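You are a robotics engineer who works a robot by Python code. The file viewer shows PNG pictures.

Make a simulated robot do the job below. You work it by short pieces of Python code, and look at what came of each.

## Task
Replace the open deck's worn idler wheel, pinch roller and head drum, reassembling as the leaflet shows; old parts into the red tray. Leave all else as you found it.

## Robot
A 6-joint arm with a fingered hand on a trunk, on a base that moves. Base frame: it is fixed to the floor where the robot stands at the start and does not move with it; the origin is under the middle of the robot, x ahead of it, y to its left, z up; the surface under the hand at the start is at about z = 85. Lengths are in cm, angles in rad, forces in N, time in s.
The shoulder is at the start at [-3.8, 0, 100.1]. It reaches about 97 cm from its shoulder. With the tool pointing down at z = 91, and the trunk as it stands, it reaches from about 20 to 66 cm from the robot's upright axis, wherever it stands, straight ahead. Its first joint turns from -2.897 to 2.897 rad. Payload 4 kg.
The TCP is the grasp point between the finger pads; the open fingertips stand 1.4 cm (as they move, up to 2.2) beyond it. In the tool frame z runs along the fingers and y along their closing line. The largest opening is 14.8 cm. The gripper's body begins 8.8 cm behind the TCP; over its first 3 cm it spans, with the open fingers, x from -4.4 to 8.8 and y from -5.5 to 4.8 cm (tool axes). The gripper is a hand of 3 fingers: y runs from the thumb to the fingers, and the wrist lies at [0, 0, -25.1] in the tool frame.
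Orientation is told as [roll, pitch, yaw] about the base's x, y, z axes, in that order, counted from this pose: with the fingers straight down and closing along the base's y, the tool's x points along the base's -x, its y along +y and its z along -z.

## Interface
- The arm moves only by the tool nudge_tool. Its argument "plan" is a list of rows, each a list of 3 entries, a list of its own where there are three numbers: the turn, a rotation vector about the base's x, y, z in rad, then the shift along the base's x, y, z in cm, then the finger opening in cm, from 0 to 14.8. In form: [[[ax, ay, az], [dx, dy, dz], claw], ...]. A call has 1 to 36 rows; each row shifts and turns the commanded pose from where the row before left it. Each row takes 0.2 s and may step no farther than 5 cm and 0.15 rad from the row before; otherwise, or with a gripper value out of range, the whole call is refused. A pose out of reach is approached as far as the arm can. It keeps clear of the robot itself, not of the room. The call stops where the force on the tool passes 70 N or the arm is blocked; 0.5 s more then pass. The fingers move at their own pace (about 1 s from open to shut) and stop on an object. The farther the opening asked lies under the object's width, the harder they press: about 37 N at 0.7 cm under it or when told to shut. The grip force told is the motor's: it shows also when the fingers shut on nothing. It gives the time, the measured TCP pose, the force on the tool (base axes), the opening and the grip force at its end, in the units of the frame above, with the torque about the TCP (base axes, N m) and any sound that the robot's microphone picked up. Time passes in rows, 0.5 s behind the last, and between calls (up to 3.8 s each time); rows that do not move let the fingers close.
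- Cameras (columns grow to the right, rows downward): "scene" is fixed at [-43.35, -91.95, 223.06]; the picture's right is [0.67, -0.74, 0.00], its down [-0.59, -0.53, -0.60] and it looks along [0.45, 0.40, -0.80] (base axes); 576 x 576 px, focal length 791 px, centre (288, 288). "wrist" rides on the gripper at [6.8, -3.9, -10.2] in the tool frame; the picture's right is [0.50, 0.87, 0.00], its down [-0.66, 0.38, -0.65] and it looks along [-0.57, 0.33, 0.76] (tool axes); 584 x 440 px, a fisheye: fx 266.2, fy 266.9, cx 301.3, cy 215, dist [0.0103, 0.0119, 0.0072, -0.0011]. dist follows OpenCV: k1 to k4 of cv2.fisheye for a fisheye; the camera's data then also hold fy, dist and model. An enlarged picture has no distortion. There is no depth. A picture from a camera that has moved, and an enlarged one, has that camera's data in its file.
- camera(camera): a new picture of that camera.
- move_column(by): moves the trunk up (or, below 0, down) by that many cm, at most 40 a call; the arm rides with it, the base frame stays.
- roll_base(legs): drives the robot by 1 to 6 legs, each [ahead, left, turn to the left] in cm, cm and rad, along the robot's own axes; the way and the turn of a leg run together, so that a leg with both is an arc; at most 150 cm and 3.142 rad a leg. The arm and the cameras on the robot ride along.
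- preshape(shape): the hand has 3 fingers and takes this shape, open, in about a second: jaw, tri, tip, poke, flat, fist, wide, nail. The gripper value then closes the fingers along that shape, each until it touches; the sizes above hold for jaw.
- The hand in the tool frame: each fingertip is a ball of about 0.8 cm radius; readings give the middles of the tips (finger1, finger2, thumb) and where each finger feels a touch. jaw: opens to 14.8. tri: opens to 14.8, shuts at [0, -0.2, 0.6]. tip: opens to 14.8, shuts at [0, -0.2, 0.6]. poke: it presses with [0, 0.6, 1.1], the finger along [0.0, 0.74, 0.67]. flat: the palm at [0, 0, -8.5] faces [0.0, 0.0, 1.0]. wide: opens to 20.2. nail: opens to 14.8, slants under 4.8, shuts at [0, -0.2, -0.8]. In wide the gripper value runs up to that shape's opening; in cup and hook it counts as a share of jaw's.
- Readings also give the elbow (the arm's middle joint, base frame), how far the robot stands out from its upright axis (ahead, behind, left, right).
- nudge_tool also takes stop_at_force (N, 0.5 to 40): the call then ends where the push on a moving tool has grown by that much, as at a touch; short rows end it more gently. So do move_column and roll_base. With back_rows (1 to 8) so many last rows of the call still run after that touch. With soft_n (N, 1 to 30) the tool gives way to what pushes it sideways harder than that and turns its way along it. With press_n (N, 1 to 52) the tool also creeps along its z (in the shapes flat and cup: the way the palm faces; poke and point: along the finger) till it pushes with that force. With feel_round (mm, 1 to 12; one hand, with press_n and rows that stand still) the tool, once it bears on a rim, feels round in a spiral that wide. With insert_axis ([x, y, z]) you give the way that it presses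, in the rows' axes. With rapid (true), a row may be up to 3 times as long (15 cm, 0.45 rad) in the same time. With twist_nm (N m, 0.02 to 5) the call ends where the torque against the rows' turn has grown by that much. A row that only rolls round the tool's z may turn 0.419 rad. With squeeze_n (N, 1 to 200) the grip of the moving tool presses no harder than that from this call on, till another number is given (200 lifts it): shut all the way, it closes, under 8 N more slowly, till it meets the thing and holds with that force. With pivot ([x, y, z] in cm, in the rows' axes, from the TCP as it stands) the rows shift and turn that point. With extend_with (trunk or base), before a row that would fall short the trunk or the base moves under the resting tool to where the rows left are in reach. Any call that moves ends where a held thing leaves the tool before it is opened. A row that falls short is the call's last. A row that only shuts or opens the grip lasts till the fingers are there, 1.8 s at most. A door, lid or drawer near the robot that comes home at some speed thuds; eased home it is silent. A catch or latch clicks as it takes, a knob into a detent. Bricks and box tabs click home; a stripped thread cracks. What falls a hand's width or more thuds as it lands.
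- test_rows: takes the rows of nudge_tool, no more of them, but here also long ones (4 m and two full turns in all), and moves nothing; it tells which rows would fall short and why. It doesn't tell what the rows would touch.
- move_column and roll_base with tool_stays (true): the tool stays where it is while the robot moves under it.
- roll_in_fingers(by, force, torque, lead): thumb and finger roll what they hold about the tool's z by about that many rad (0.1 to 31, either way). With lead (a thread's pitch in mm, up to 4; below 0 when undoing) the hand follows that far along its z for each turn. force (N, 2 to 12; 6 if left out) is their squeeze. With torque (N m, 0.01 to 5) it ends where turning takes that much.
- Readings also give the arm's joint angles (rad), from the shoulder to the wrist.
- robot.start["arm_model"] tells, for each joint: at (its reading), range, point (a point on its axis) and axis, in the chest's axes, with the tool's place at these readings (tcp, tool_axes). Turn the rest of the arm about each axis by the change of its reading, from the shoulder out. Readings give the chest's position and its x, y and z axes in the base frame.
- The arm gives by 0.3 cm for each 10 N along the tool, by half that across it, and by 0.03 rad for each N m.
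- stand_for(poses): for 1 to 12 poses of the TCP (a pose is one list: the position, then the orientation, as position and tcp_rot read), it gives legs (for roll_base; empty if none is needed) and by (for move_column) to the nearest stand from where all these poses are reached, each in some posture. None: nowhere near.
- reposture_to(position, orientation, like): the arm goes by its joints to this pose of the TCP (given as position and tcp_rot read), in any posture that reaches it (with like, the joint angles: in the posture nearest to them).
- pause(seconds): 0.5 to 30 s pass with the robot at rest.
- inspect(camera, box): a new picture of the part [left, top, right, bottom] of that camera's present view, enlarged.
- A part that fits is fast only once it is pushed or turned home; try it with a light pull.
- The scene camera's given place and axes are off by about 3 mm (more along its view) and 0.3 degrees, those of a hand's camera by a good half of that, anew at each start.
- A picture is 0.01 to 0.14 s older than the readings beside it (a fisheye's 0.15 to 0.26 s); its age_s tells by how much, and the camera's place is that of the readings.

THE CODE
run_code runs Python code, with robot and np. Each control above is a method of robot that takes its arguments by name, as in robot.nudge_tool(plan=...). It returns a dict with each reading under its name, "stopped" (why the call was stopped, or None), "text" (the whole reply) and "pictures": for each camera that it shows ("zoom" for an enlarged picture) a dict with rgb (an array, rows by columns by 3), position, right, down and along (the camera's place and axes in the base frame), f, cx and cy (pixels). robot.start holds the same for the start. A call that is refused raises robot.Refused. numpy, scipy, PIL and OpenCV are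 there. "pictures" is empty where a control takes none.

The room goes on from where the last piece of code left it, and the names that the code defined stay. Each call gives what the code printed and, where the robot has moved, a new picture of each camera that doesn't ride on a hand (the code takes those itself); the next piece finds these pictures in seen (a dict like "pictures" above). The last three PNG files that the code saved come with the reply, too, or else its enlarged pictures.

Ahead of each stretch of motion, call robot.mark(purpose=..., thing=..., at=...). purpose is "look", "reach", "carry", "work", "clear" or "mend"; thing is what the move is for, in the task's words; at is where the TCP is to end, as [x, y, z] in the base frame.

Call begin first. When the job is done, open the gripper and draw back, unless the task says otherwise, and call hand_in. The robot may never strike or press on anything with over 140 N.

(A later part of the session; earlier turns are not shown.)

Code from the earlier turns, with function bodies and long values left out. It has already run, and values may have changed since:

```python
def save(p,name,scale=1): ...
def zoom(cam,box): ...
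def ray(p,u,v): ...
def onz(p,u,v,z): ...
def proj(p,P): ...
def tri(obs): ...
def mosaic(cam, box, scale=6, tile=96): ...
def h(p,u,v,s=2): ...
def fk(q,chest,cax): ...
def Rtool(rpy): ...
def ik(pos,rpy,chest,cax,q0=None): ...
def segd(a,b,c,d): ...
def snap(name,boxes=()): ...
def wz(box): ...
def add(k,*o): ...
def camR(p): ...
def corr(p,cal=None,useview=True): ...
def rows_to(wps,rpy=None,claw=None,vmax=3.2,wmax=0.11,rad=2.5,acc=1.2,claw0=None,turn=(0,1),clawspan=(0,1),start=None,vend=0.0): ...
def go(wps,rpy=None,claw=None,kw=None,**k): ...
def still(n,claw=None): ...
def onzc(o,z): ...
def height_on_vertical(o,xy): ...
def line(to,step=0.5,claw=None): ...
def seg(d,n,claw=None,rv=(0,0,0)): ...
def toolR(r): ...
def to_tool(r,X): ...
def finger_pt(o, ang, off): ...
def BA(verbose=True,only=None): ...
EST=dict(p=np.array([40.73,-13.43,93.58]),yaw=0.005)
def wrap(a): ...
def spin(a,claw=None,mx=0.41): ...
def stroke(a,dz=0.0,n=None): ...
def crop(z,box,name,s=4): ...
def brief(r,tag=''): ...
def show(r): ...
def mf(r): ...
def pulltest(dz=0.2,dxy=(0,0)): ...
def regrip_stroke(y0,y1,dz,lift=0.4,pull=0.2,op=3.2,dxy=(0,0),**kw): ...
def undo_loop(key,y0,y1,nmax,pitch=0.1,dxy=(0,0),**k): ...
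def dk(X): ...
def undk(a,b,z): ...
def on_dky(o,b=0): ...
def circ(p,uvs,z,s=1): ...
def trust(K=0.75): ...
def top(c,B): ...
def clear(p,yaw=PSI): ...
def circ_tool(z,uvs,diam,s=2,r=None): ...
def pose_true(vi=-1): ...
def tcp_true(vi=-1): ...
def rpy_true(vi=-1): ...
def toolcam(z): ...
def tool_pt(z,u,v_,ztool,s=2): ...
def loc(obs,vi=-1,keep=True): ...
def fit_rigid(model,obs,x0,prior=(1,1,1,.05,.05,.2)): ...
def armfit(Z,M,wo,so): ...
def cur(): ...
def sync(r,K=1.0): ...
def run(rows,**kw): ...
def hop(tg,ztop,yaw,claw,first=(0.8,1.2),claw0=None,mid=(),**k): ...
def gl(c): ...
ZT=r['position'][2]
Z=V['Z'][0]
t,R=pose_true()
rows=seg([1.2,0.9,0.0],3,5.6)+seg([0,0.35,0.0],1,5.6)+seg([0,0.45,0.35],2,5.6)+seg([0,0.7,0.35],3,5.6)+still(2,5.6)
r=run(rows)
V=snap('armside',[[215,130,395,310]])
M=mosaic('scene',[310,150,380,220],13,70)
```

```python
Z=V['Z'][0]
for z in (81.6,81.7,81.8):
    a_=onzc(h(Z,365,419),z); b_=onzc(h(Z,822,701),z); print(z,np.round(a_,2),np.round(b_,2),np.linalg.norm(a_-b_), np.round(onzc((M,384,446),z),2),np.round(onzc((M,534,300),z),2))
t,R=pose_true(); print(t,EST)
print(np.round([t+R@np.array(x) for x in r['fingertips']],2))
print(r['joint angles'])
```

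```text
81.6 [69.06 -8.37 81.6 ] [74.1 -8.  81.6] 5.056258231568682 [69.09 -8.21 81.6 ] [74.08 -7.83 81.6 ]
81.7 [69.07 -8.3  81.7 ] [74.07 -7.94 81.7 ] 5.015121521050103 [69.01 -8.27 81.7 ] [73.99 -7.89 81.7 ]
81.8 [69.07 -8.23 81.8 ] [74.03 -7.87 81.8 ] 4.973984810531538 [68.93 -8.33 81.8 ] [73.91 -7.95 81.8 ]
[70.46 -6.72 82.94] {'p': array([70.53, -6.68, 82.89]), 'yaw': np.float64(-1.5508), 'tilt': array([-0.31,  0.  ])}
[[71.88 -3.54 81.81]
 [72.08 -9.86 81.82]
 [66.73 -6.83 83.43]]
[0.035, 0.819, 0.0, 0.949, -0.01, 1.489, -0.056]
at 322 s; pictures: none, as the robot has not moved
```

```python
YC=-1.499
robot.mark(purpose='mend',thing='blue arm: pinch its end to turn it over',at=[68.22,-8.34,82.25])
rows=rows_to([[69.8,-8.1,82.7],[68.22,-8.34,82.33]],rpy=[-0.31,0,YC],claw=4.2,vmax=0.9,acc=0.5,rad=0.6,clawspan=(0.4,1))
rows=[[a,b,c_] for (a,b,c),c_ in zip(rows,[5.6]*(len(rows)-3)+[5.2,4.7,4.2])]
rows+=[[[0,0,0],[0,0,-0.04],3.7],[[0,0,0],[0,0,-0.04],3.25]]+still(2,2.85)+still(3,2.45)
r=run(rows,squeeze_n=3)
V=snap('armpinch',[[215,130,395,310]]); save(V['Z'][0],'z.png',2)
M=mosaic('scene',[305,150,375,220],13,70); save(M,'m.png')
```

```text
t 326.1 pos [68.24, -8.35, 82.44] rot [-0.31, 0.002, -1.501] F [-0.2, -1.2, 0.2] T [0.01, 0.01, 0.0] w 2.38 g 0.0 stop None
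    mean force: [-0.16, -0.22, 0.09]
    fingertips: [[1.76, 1.0, 0.61], [-1.88, 1.02, 0.63], [-0.03, -1.96, 0.62]]
    joints allow a turn about the tool's z of: [3.142, -2.793]
at 326 s; pictures: scene, z.png, m.png
```

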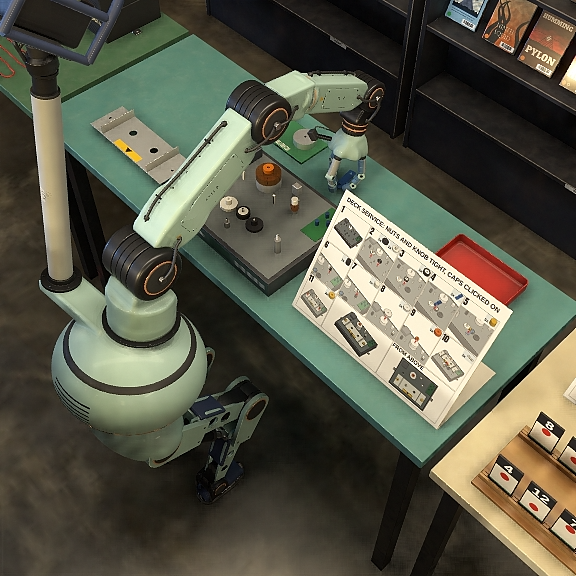

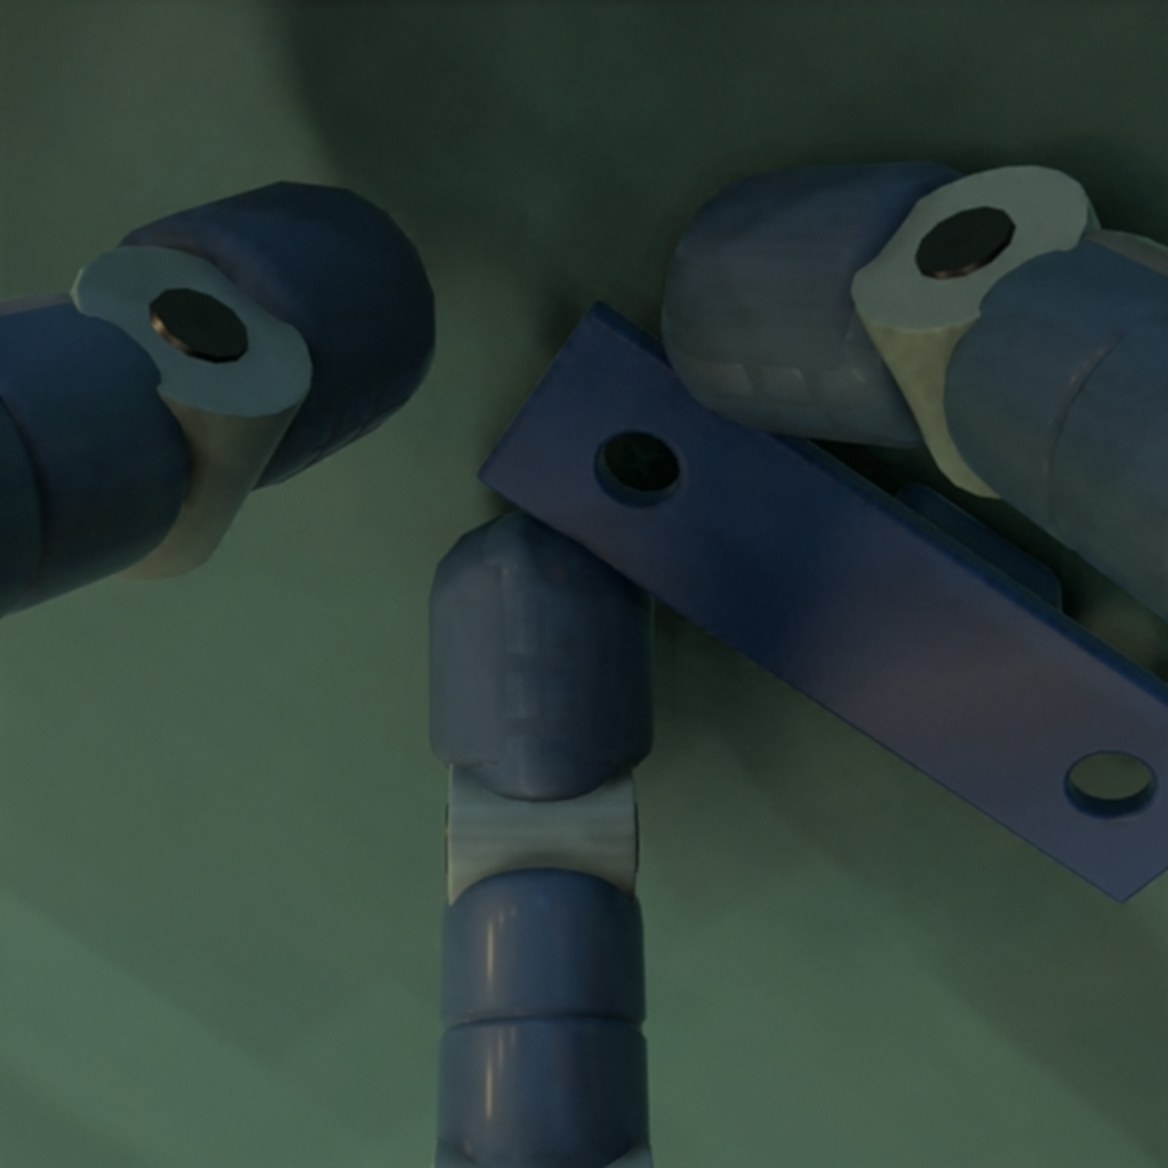

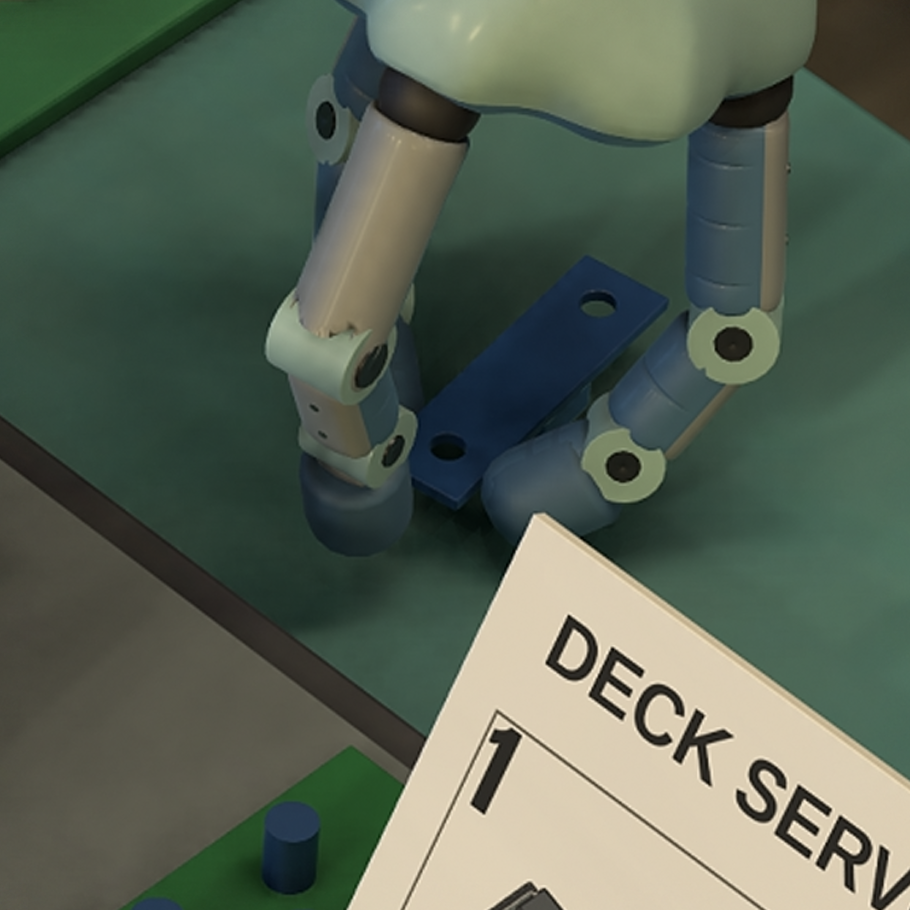

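```python
Z=V['Z'][0]
t,R=pose_true(); print(t,EST)
for z in (81.6,81.7,81.8):
    a_=onzc(h(Z,639,469),z); b_=onzc(h(Z,1111,785),z); print(z,np.round(a_,2),np.round(b_,2),np.linalg.norm(a_-b_))
print(np.round([t+R@np.array(x) for x in r['fingertips']],2))
```

```text
[68.27 -8.22 82.35] {'p': array([68.23, -8.34, 82.33]), 'yaw': np.float64(-1.4998000233120885), 'tilt': array([-0.31,  0.  ])}
81.6 [69.1  -8.21 81.6 ] [74.1  -7.81 81.6 ] 5.020475700966066
81.7 [69.08 -8.15 81.7 ] [74.04 -7.75 81.7 ] 4.977608056766555
81.8 [69.07 -8.1  81.8 ] [73.98 -7.7  81.8 ] 4.934740412567031
[[ 68.92  -6.42  81.46]
 [ 69.18 -10.05  81.44]
 [ 66.22  -8.39  82.35]]
at 326 s; pictures: none, as the robot has not moved
```

```python
r=run([[[0,0,0],[0,0,-0.12],2.45]]+still(1,2.45)+still(4,2.1),squeeze_n=3)
V=snap('armpinch2',[[215,130,395,310]]); save(V['Z'][0],'z0.png',1)
if r['grasp_force']>1.5:
    robot.mark(purpose='mend',thing='blue arm: turn it over like a page',at=[68.6,-8.3,83.8])
    r=run(seg([0.03,0,0.3],1,2.1)+seg([0.35,0.02,1.2],3,2.1)+still(2,2.1))
V=snap('armpinch3',[[215,130,395,310]]); save(V['Z'][0],'z.png',2)
M=mosaic('scene',[305,150,375,220],13,70); save(M,'m.png')
```

```text
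t 327.6 pos [68.32, -8.42, 82.21] rot [-0.31, 0.002, -1.501] F [0.1, 0.7, -0.5] T [-0.02, 0.01, 0.0] w 2.2 g 0.2 stop None
    mean force: [0.09, 0.05, 0.07]
    fingertips: [[1.76, 0.98, 0.57], [-1.66, 1.0, 0.6], [0.02, -1.97, 0.6]]
    touch: [[0.96, 0.98, 0.57], [-0.96, 0.88, 0.59], -]
    joints allow a turn about the tool's z of: [3.142, -2.793]
at 328 s; pictures: scene, z0.png, z.png, m.png
```

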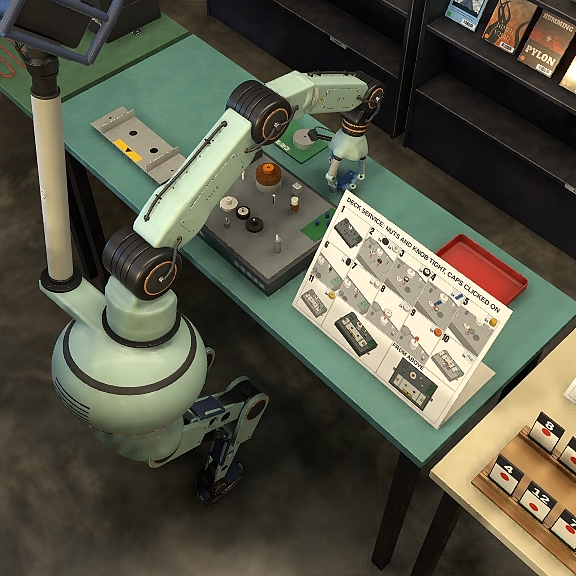

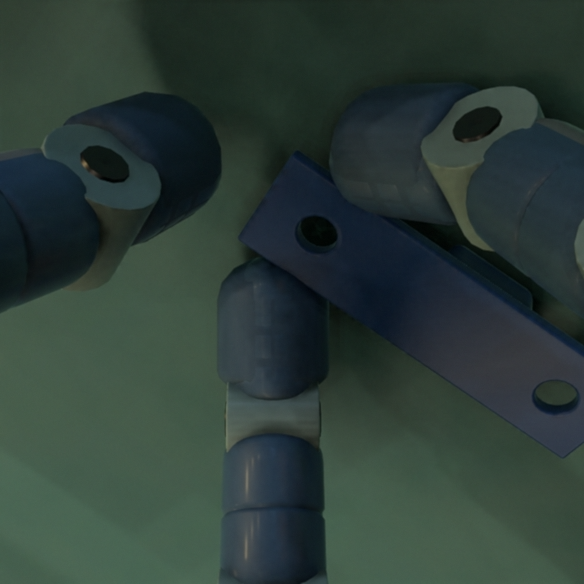

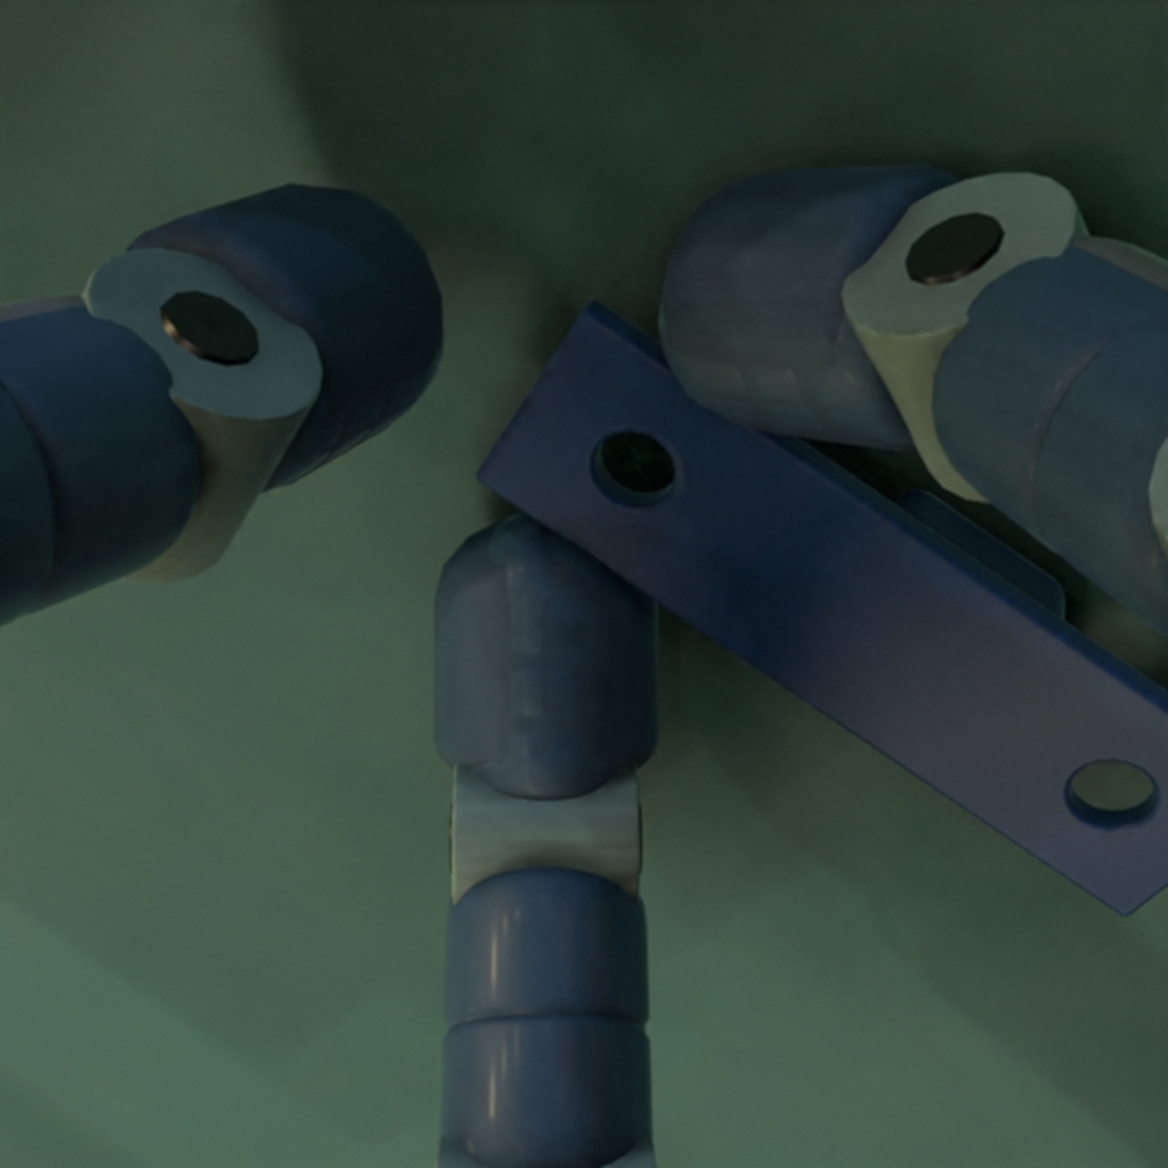

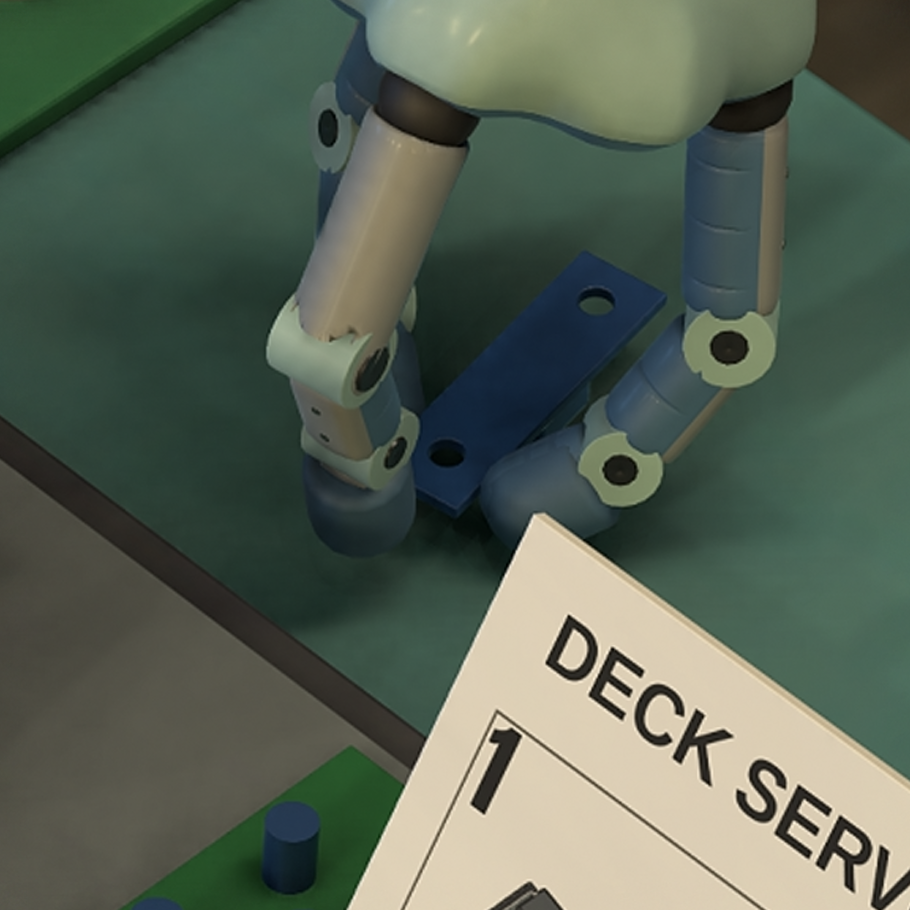

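```python
robot.mark(purpose='mend',thing='blue arm: turn it over like a page',at=[68.6,-8.3,83.8])
r=run(still(2,1.8)+seg([0.03,0,0.3],1,1.8)+seg([0.35,0.02,1.3],3,1.8)+still(2,1.8))
V=snap('armpinch3',[[215,130,395,310]]); save(V['Z'][0],'z.png',2)
M=mosaic('scene',[305,150,375,220],13,70); save(M,'m.png')
```

```text
t 329.4 pos [68.63, -8.38, 83.9] rot [-0.31, 0.002, -1.501] F [-0.1, -0.3, -0.4] T [0.03, 0.0, -0.03] w 2.11 g 3.3 stop None
    mean force: [-0.21, 0.25, 0.06]
    fingertips: [[1.69, 0.77, 0.62], [-1.57, 0.82, 0.58], [-0.02, -1.65, 0.44]]
    touch: [[0.97, 0.72, 0.57], [-0.98, 0.66, 0.53], -]
    joints allow a turn about the tool's z of: [3.142, -2.793]
at 329 s; pictures: scene, z.png, m.png
```

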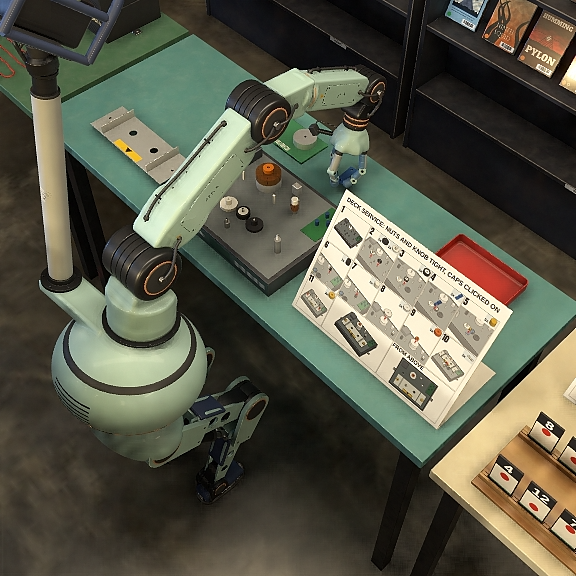

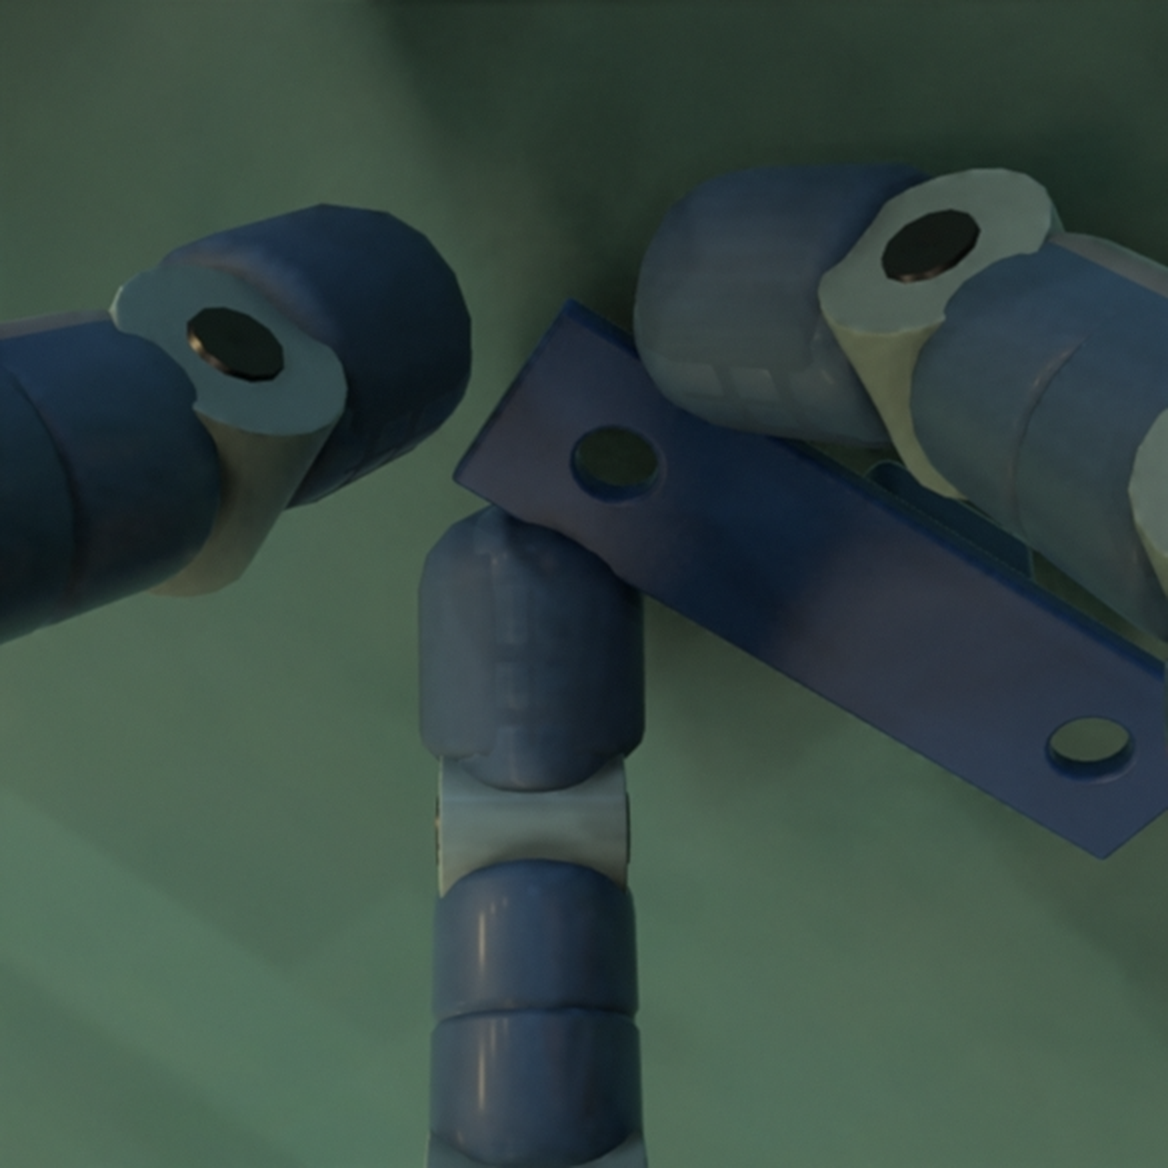

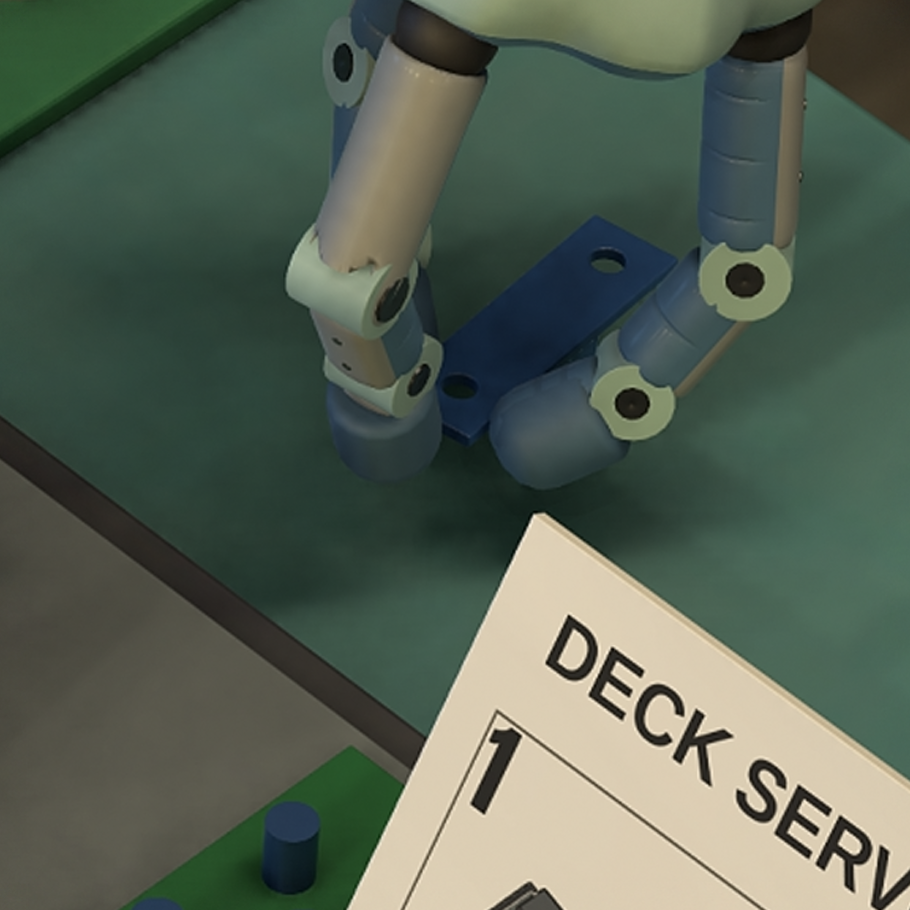

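```python
V=snap('armpinch4',[[215,130,395,310]]); save(V['Z'][0],'z0.png',1)
r=run(still(5,1.8),squeeze_n=1)
V=snap('armpinch5',[[215,130,395,310]]); save(V['Z'][0],'z.png',2)
M=mosaic('scene',[305,150,375,220],13,70); save(M,'m.png')
```

```text
t 330.7 pos [68.62, -8.38, 83.89] rot [-0.31, 0.002, -1.501] F [0.1, -0.4, -0.3] T [-0.01, 0.0, 0.01] w 2.22 g 1.3 stop None
    mean force: [0.01, 0.01, -0.21]
    fingertips: [[1.68, 0.81, 0.59], [-1.75, 0.81, 0.61], [-0.01, -1.87, 0.52]]
    touch: [[0.99, 0.75, 0.61], [-1.07, 0.74, 0.62], -]
    joints allow a turn about the tool's z of: [3.142, -2.793]
at 331 s; pictures: scene, z0.png, z.png, m.png
```

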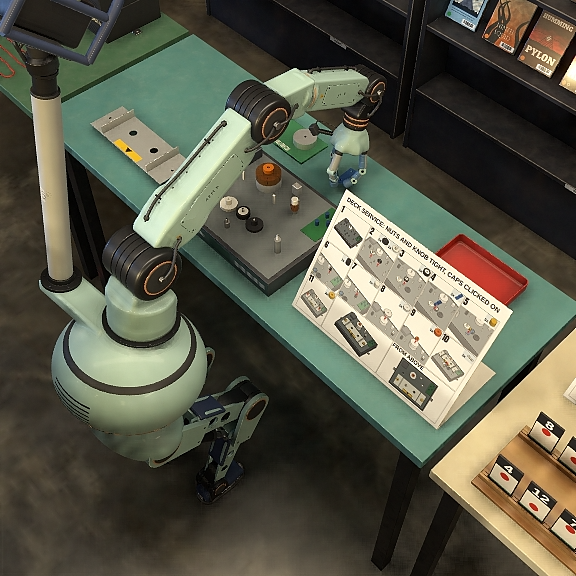

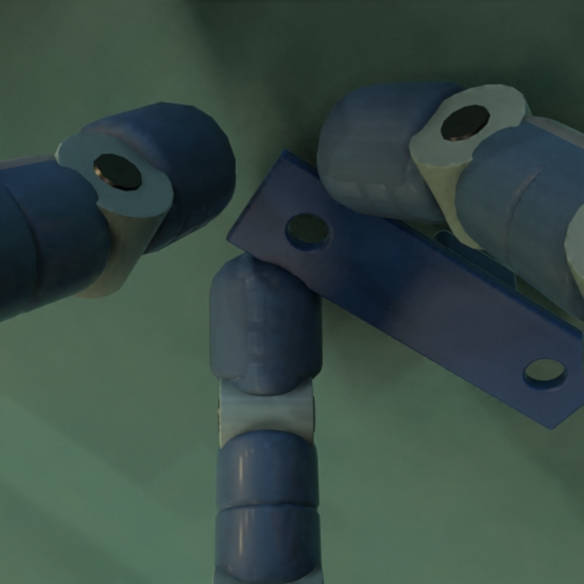

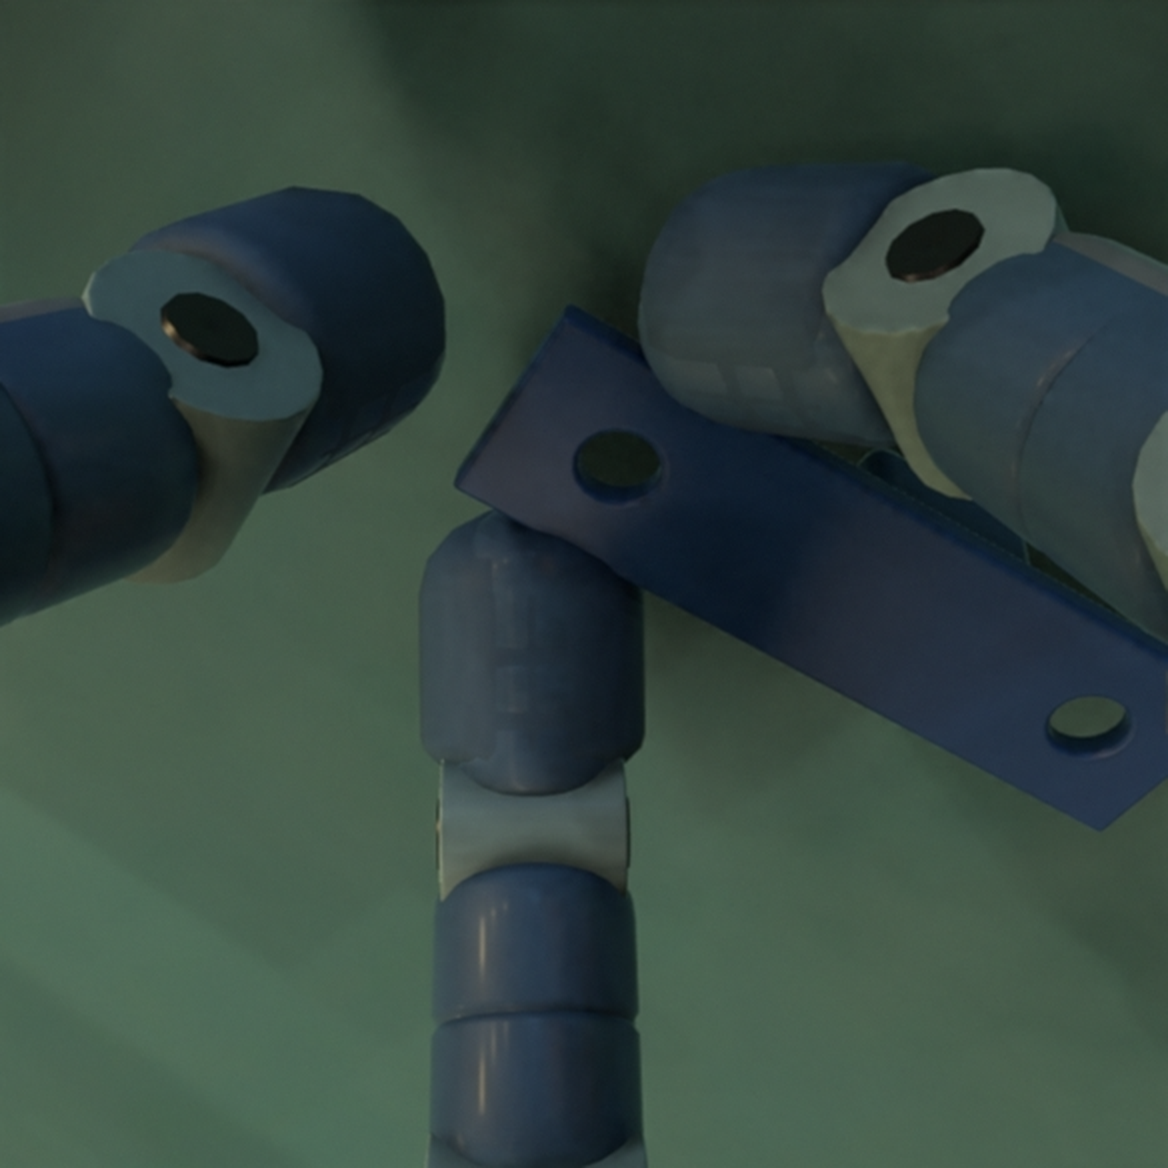

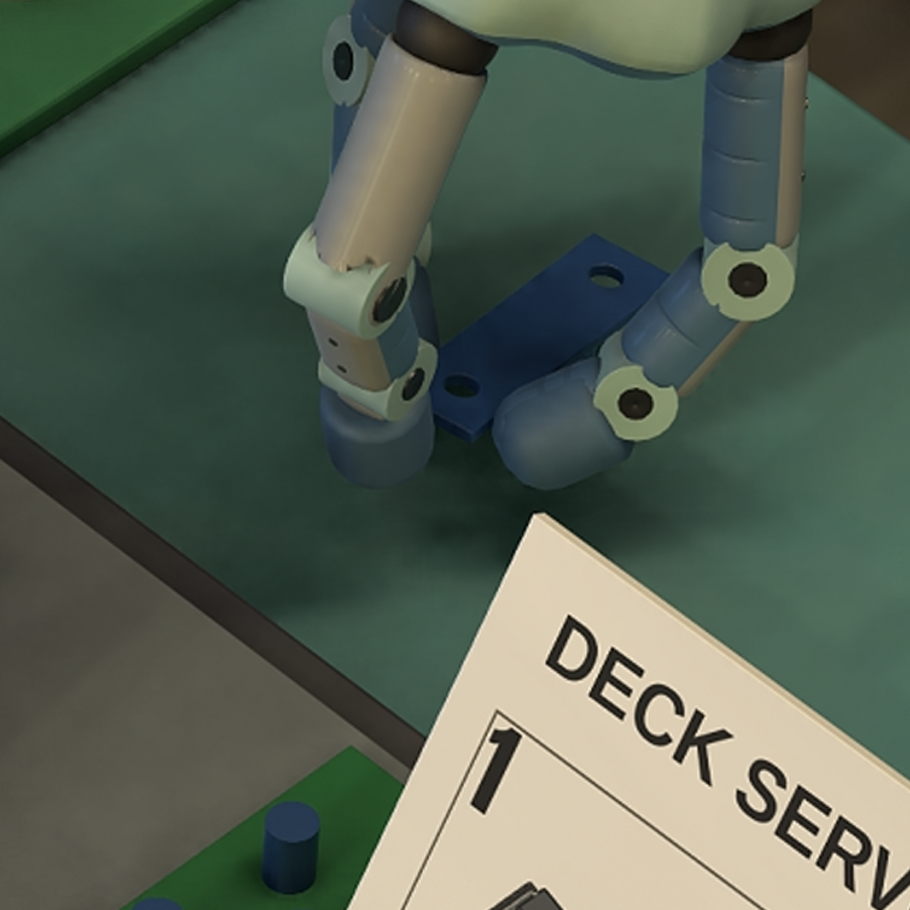

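```python
r=run(seg([0,0,2.2],30,1.8))
V=snap('armswing',[[215,130,395,310]]); save(V['Z'][0],'z.png',2)
M=mosaic('scene',[305,145,375,215],13,70); save(M,'m.png')
```

```text
t 337.2 pos [68.65, -8.36, 85.82] rot [-0.31, 0.002, -1.501] F [0.1, -1.3, -0.7] T [0.01, 0.01, 0.01] w 2.31 g 1.1 stop None
    fingertips: [[1.68, 0.81, 0.59], [-1.75, 0.81, 0.61], [-0.01, -1.87, 0.52]]
    touch: [[1.01, 0.86, 0.6], [-1.02, 0.79, 0.64], -]
    joints allow a turn about the tool's z of: [3.142, -2.793]
at 337 s; pictures: scene, z.png, m.png
```

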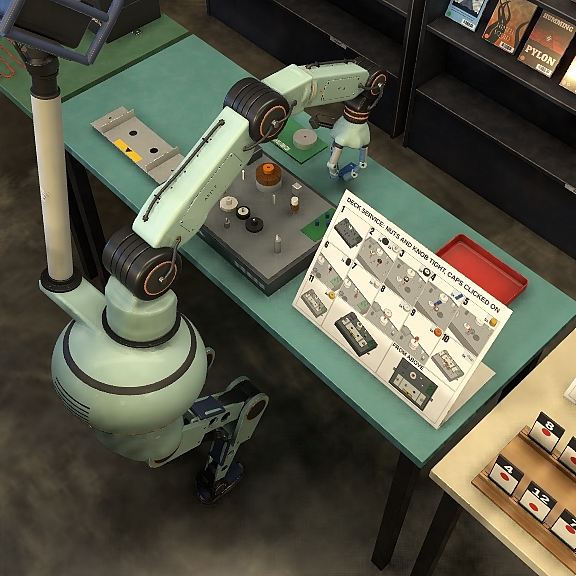

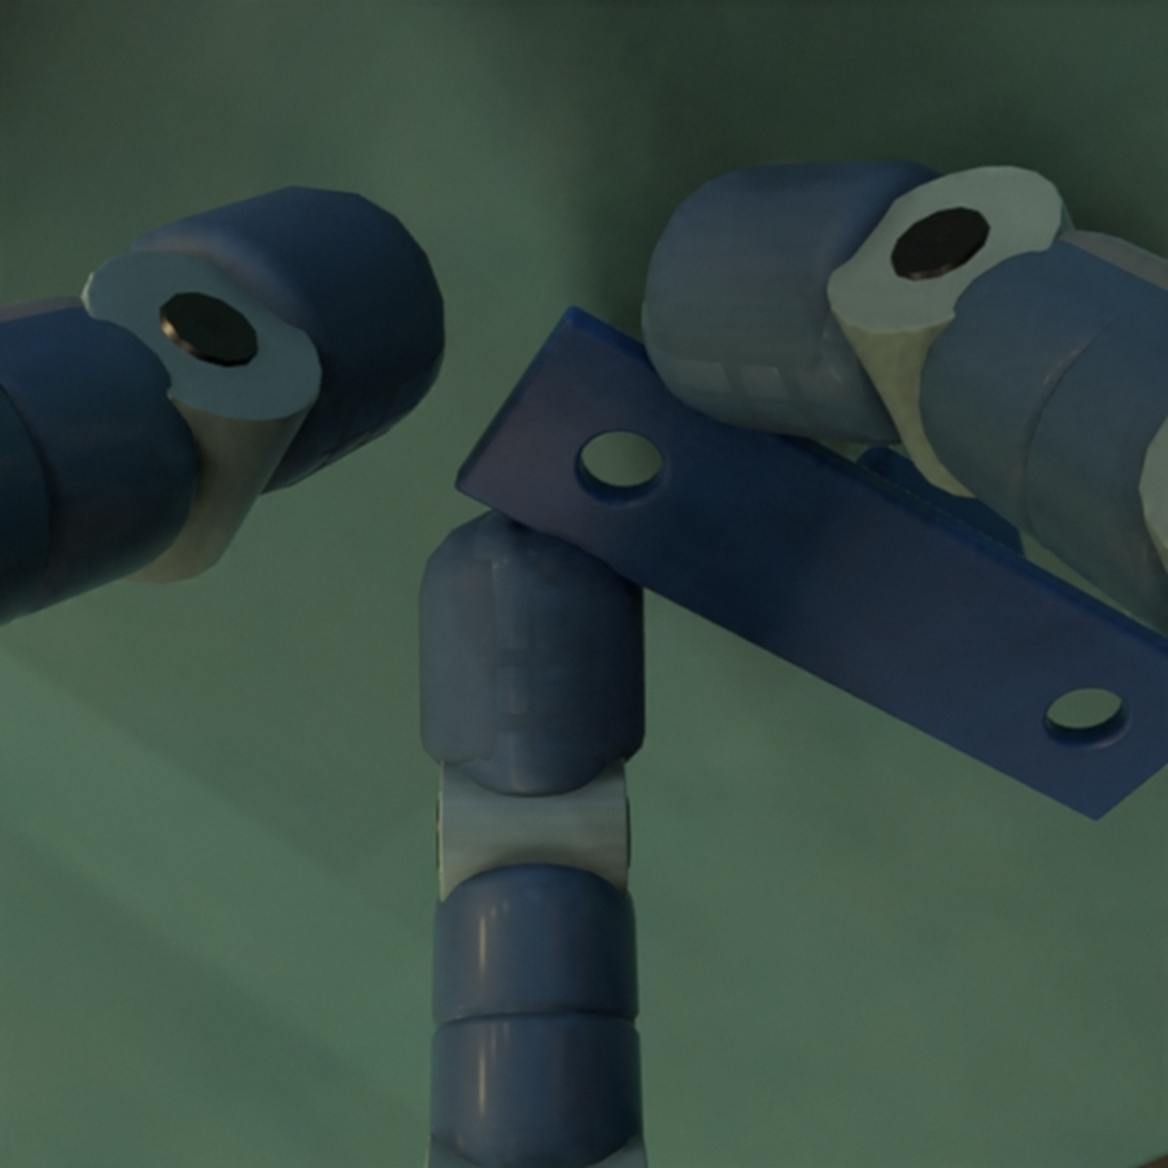

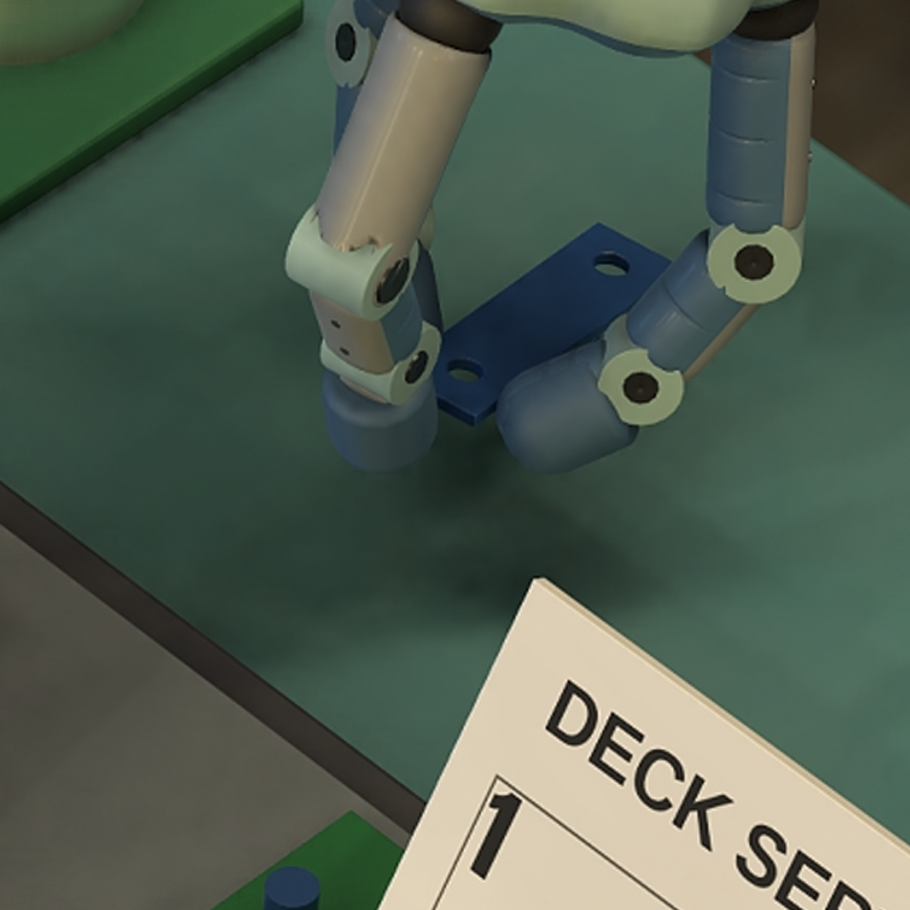

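```python
from scipy.optimize import brentq
Z=V['Z'][0]
def hinge_state(Z,uvF,uvR,s=2):
    # holes lie in the tool's x=0 plane (approximately); intersect the rays with it
    out=[]
    for uv in (uvF,uvR):
        a=tool_pt(Z,uv[0],uv[1],0.0,s); b=tool_pt(Z,uv[0],uv[1],1.0,s)
        k=(-0.03-a[0])/(b[0]-a[0]); out.append(a+k*(b-a))
    d=out[1]-out[0]
    return np.round(out,2),round(float(np.linalg.norm(d)),2),float(np.arctan2(d[2],d[1]))
hs=hinge_state(Z,(622,468),(1085,718)); print(hs)
t,R=pose_true()
print(tri([h(Z,622,468),(M,464,370)]),tri([h(Z,1085,718),(M,611,263)]))
PIN=np.array([-0.03,0.8,0.6]); HD=1.49; sh=np.array([np.cos(HD),np.sin(HD),0]); RPM=[-0.75,0,HD-np.pi/2]
EDGE=np.array([70.6,4.31,80.15])
def tcp_for(E,beta,L=6.0,rp=RPM):
    return E-L*np.cos(beta)*sh+np.array([0,0,L*np.sin(beta)])-Rtool(rp)@PIN
print(Rtool(RPM))
b0=0.75+hs[2]
T1=tcp_for(EDGE-0.7*sh+np.array([0,0,0.6]),b0); print(b0,T1)
rows=rows_to([[69.6,-5,87.0],T1],rpy=RPM,claw=1.8,vmax=1.0,acc=0.4,wmax=0.1,rad=2,turn=(0,0.85))
print(len(rows)); print(robot.test_rows(plan=rows)['text'][:400])
```

```text
(array([[-0.03,  0.83,  0.34],
       [-0.03,  5.82, -0.22]]), 5.02, -0.11110780421711615)
(array([69.05, -8.27, 85.34]), [0.20367352690988025, 0.20367352690986376]) (array([73.88, -7.92, 84.45]), [0.18524062935436456, 0.18524062935437446])
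[[-1.    0.06 -0.06]
 [ 0.08  0.73 -0.68]
 [-0.   -0.68 -0.73]]
0.6388921957828838 [70.11 -1.36 85.31]
22
every row is in reach
fingertips at the last pose, as now bent (base frame): [[68.4, -1.0, 84.2], [71.8, -1.3, 84.2], [69.9, -3.0, 86.1]]
at 337 s; pictures: scene
```

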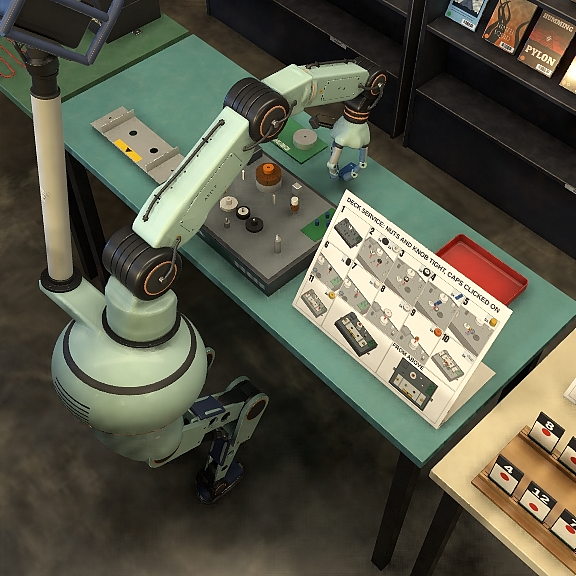

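```python
PIN=np.array([-0.03,0.8,0.5])
T1=tcp_for(EDGE-0.7*sh+np.array([0,0,0.6]),b0)
robot.mark(purpose='mend',thing='blue arm: bring its free end to the mat edge',at=[float(x) for x in T1])
rows=rows_to([[69.6,-5,87.0],T1],rpy=RPM,claw=1.8,vmax=1.0,acc=0.4,wmax=0.1,rad=2,turn=(0,0.85))
r=run(rows)
V=snap('armmat',[[215,130,415,330]]); save(V['Z'][0],'z.png',2)
M=mosaic('scene',[285,125,365,205],11,80); save(M,'m.png')
```

```text
t 341.9 pos [70.18, -1.36, 85.21] rot [-0.75, 0.003, -0.081] F [0.2, 0.0, 0.2] T [-0.01, 0.01, -0.05] w 2.31 g 1.0 stop None
    fingertips: [[1.68, 0.81, 0.59], [-1.75, 0.81, 0.61], [-0.01, -1.87, 0.52]]
    touch: [[0.93, 0.79, 0.56], [-1.07, 0.81, 0.5], -]
    joints allow a turn about the tool's z of: [3.84, -2.094]
at 342 s; pictures: scene, z.png, m.png
```

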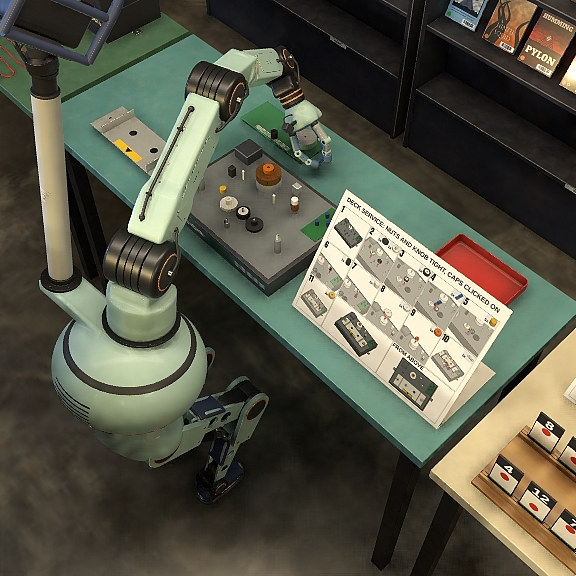

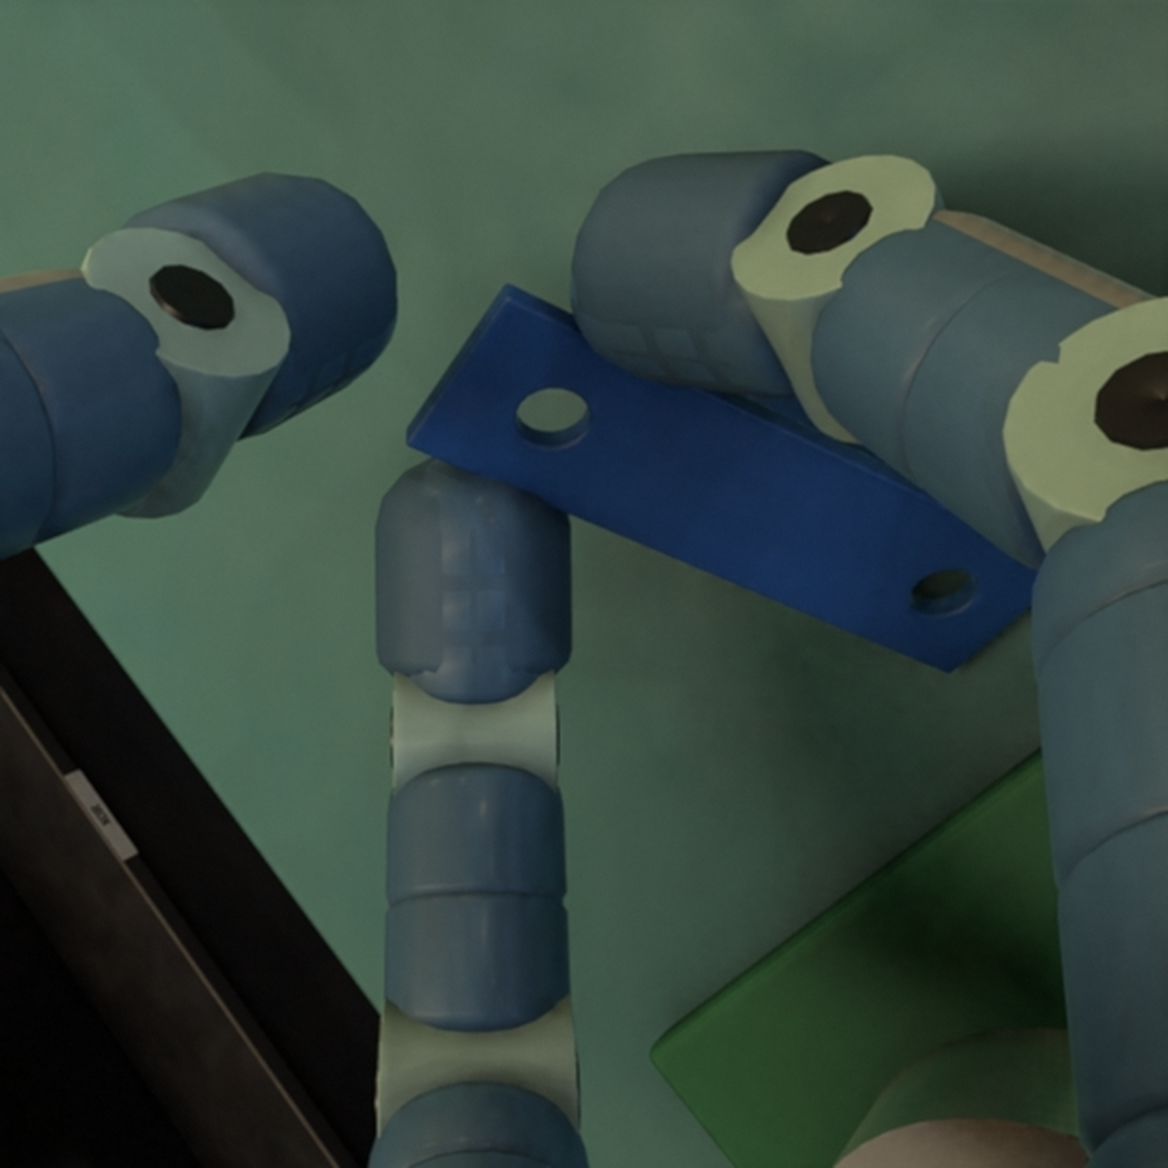

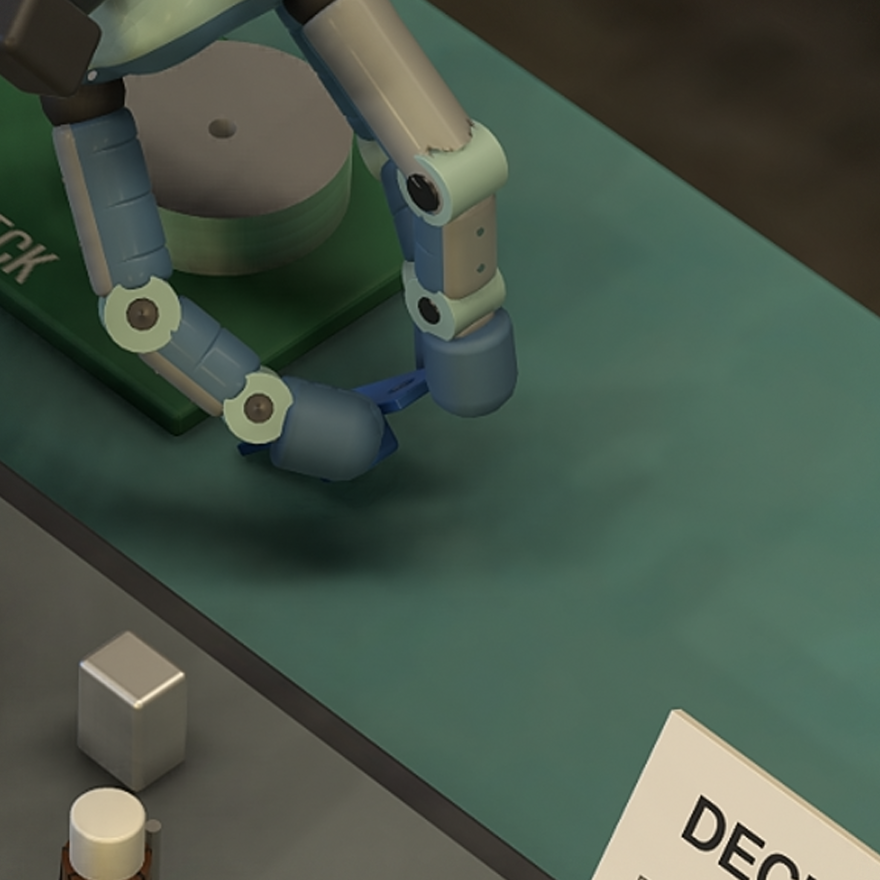

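```python
Z=V['Z'][0]
hs=hinge_state(Z,(553,418),(943,592)); print(hs)
t,R=pose_true(); print(t)
print(np.round([t+R@x for x in hs[0]],2))
print('end corner far',np.round(onzc(h(Z,949,671),80.4),2),'near (scene)',np.round(onzc((M,238,449),80.4),2))
print('mat edge foot',np.round(onzc(h(Z,1040,748),80.15),2),np.round(onzc(h(Z,670,1022),80.15),2),'top corner',np.round(onzc(h(Z,651,1054),80.75),2))
print('scene mat corner',np.round(onzc((M,178,433),80.1),2),np.round(onzc((M,178,415),80.75),2))
```

```text
(array([[-0.03,  0.84,  0.35],
       [-0.03,  5.87,  0.46]]), 5.03, 0.02195617868766741)
[70.2  -1.41 85.43]
[[70.26 -1.04 84.6 ]
 [70.54  2.55 81.09]]
end corner far [71.57  3.16 80.4 ] near (scene) [69.41  2.97 80.4 ]
mat edge foot [71.64  4.46 80.15] [78.94  3.78 80.15] top corner [79.05  3.89 80.75]
scene mat corner [69.1   4.56 80.1 ] [69.04  4.52 80.75]
at 342 s; pictures: none, as the robot has not moved
```

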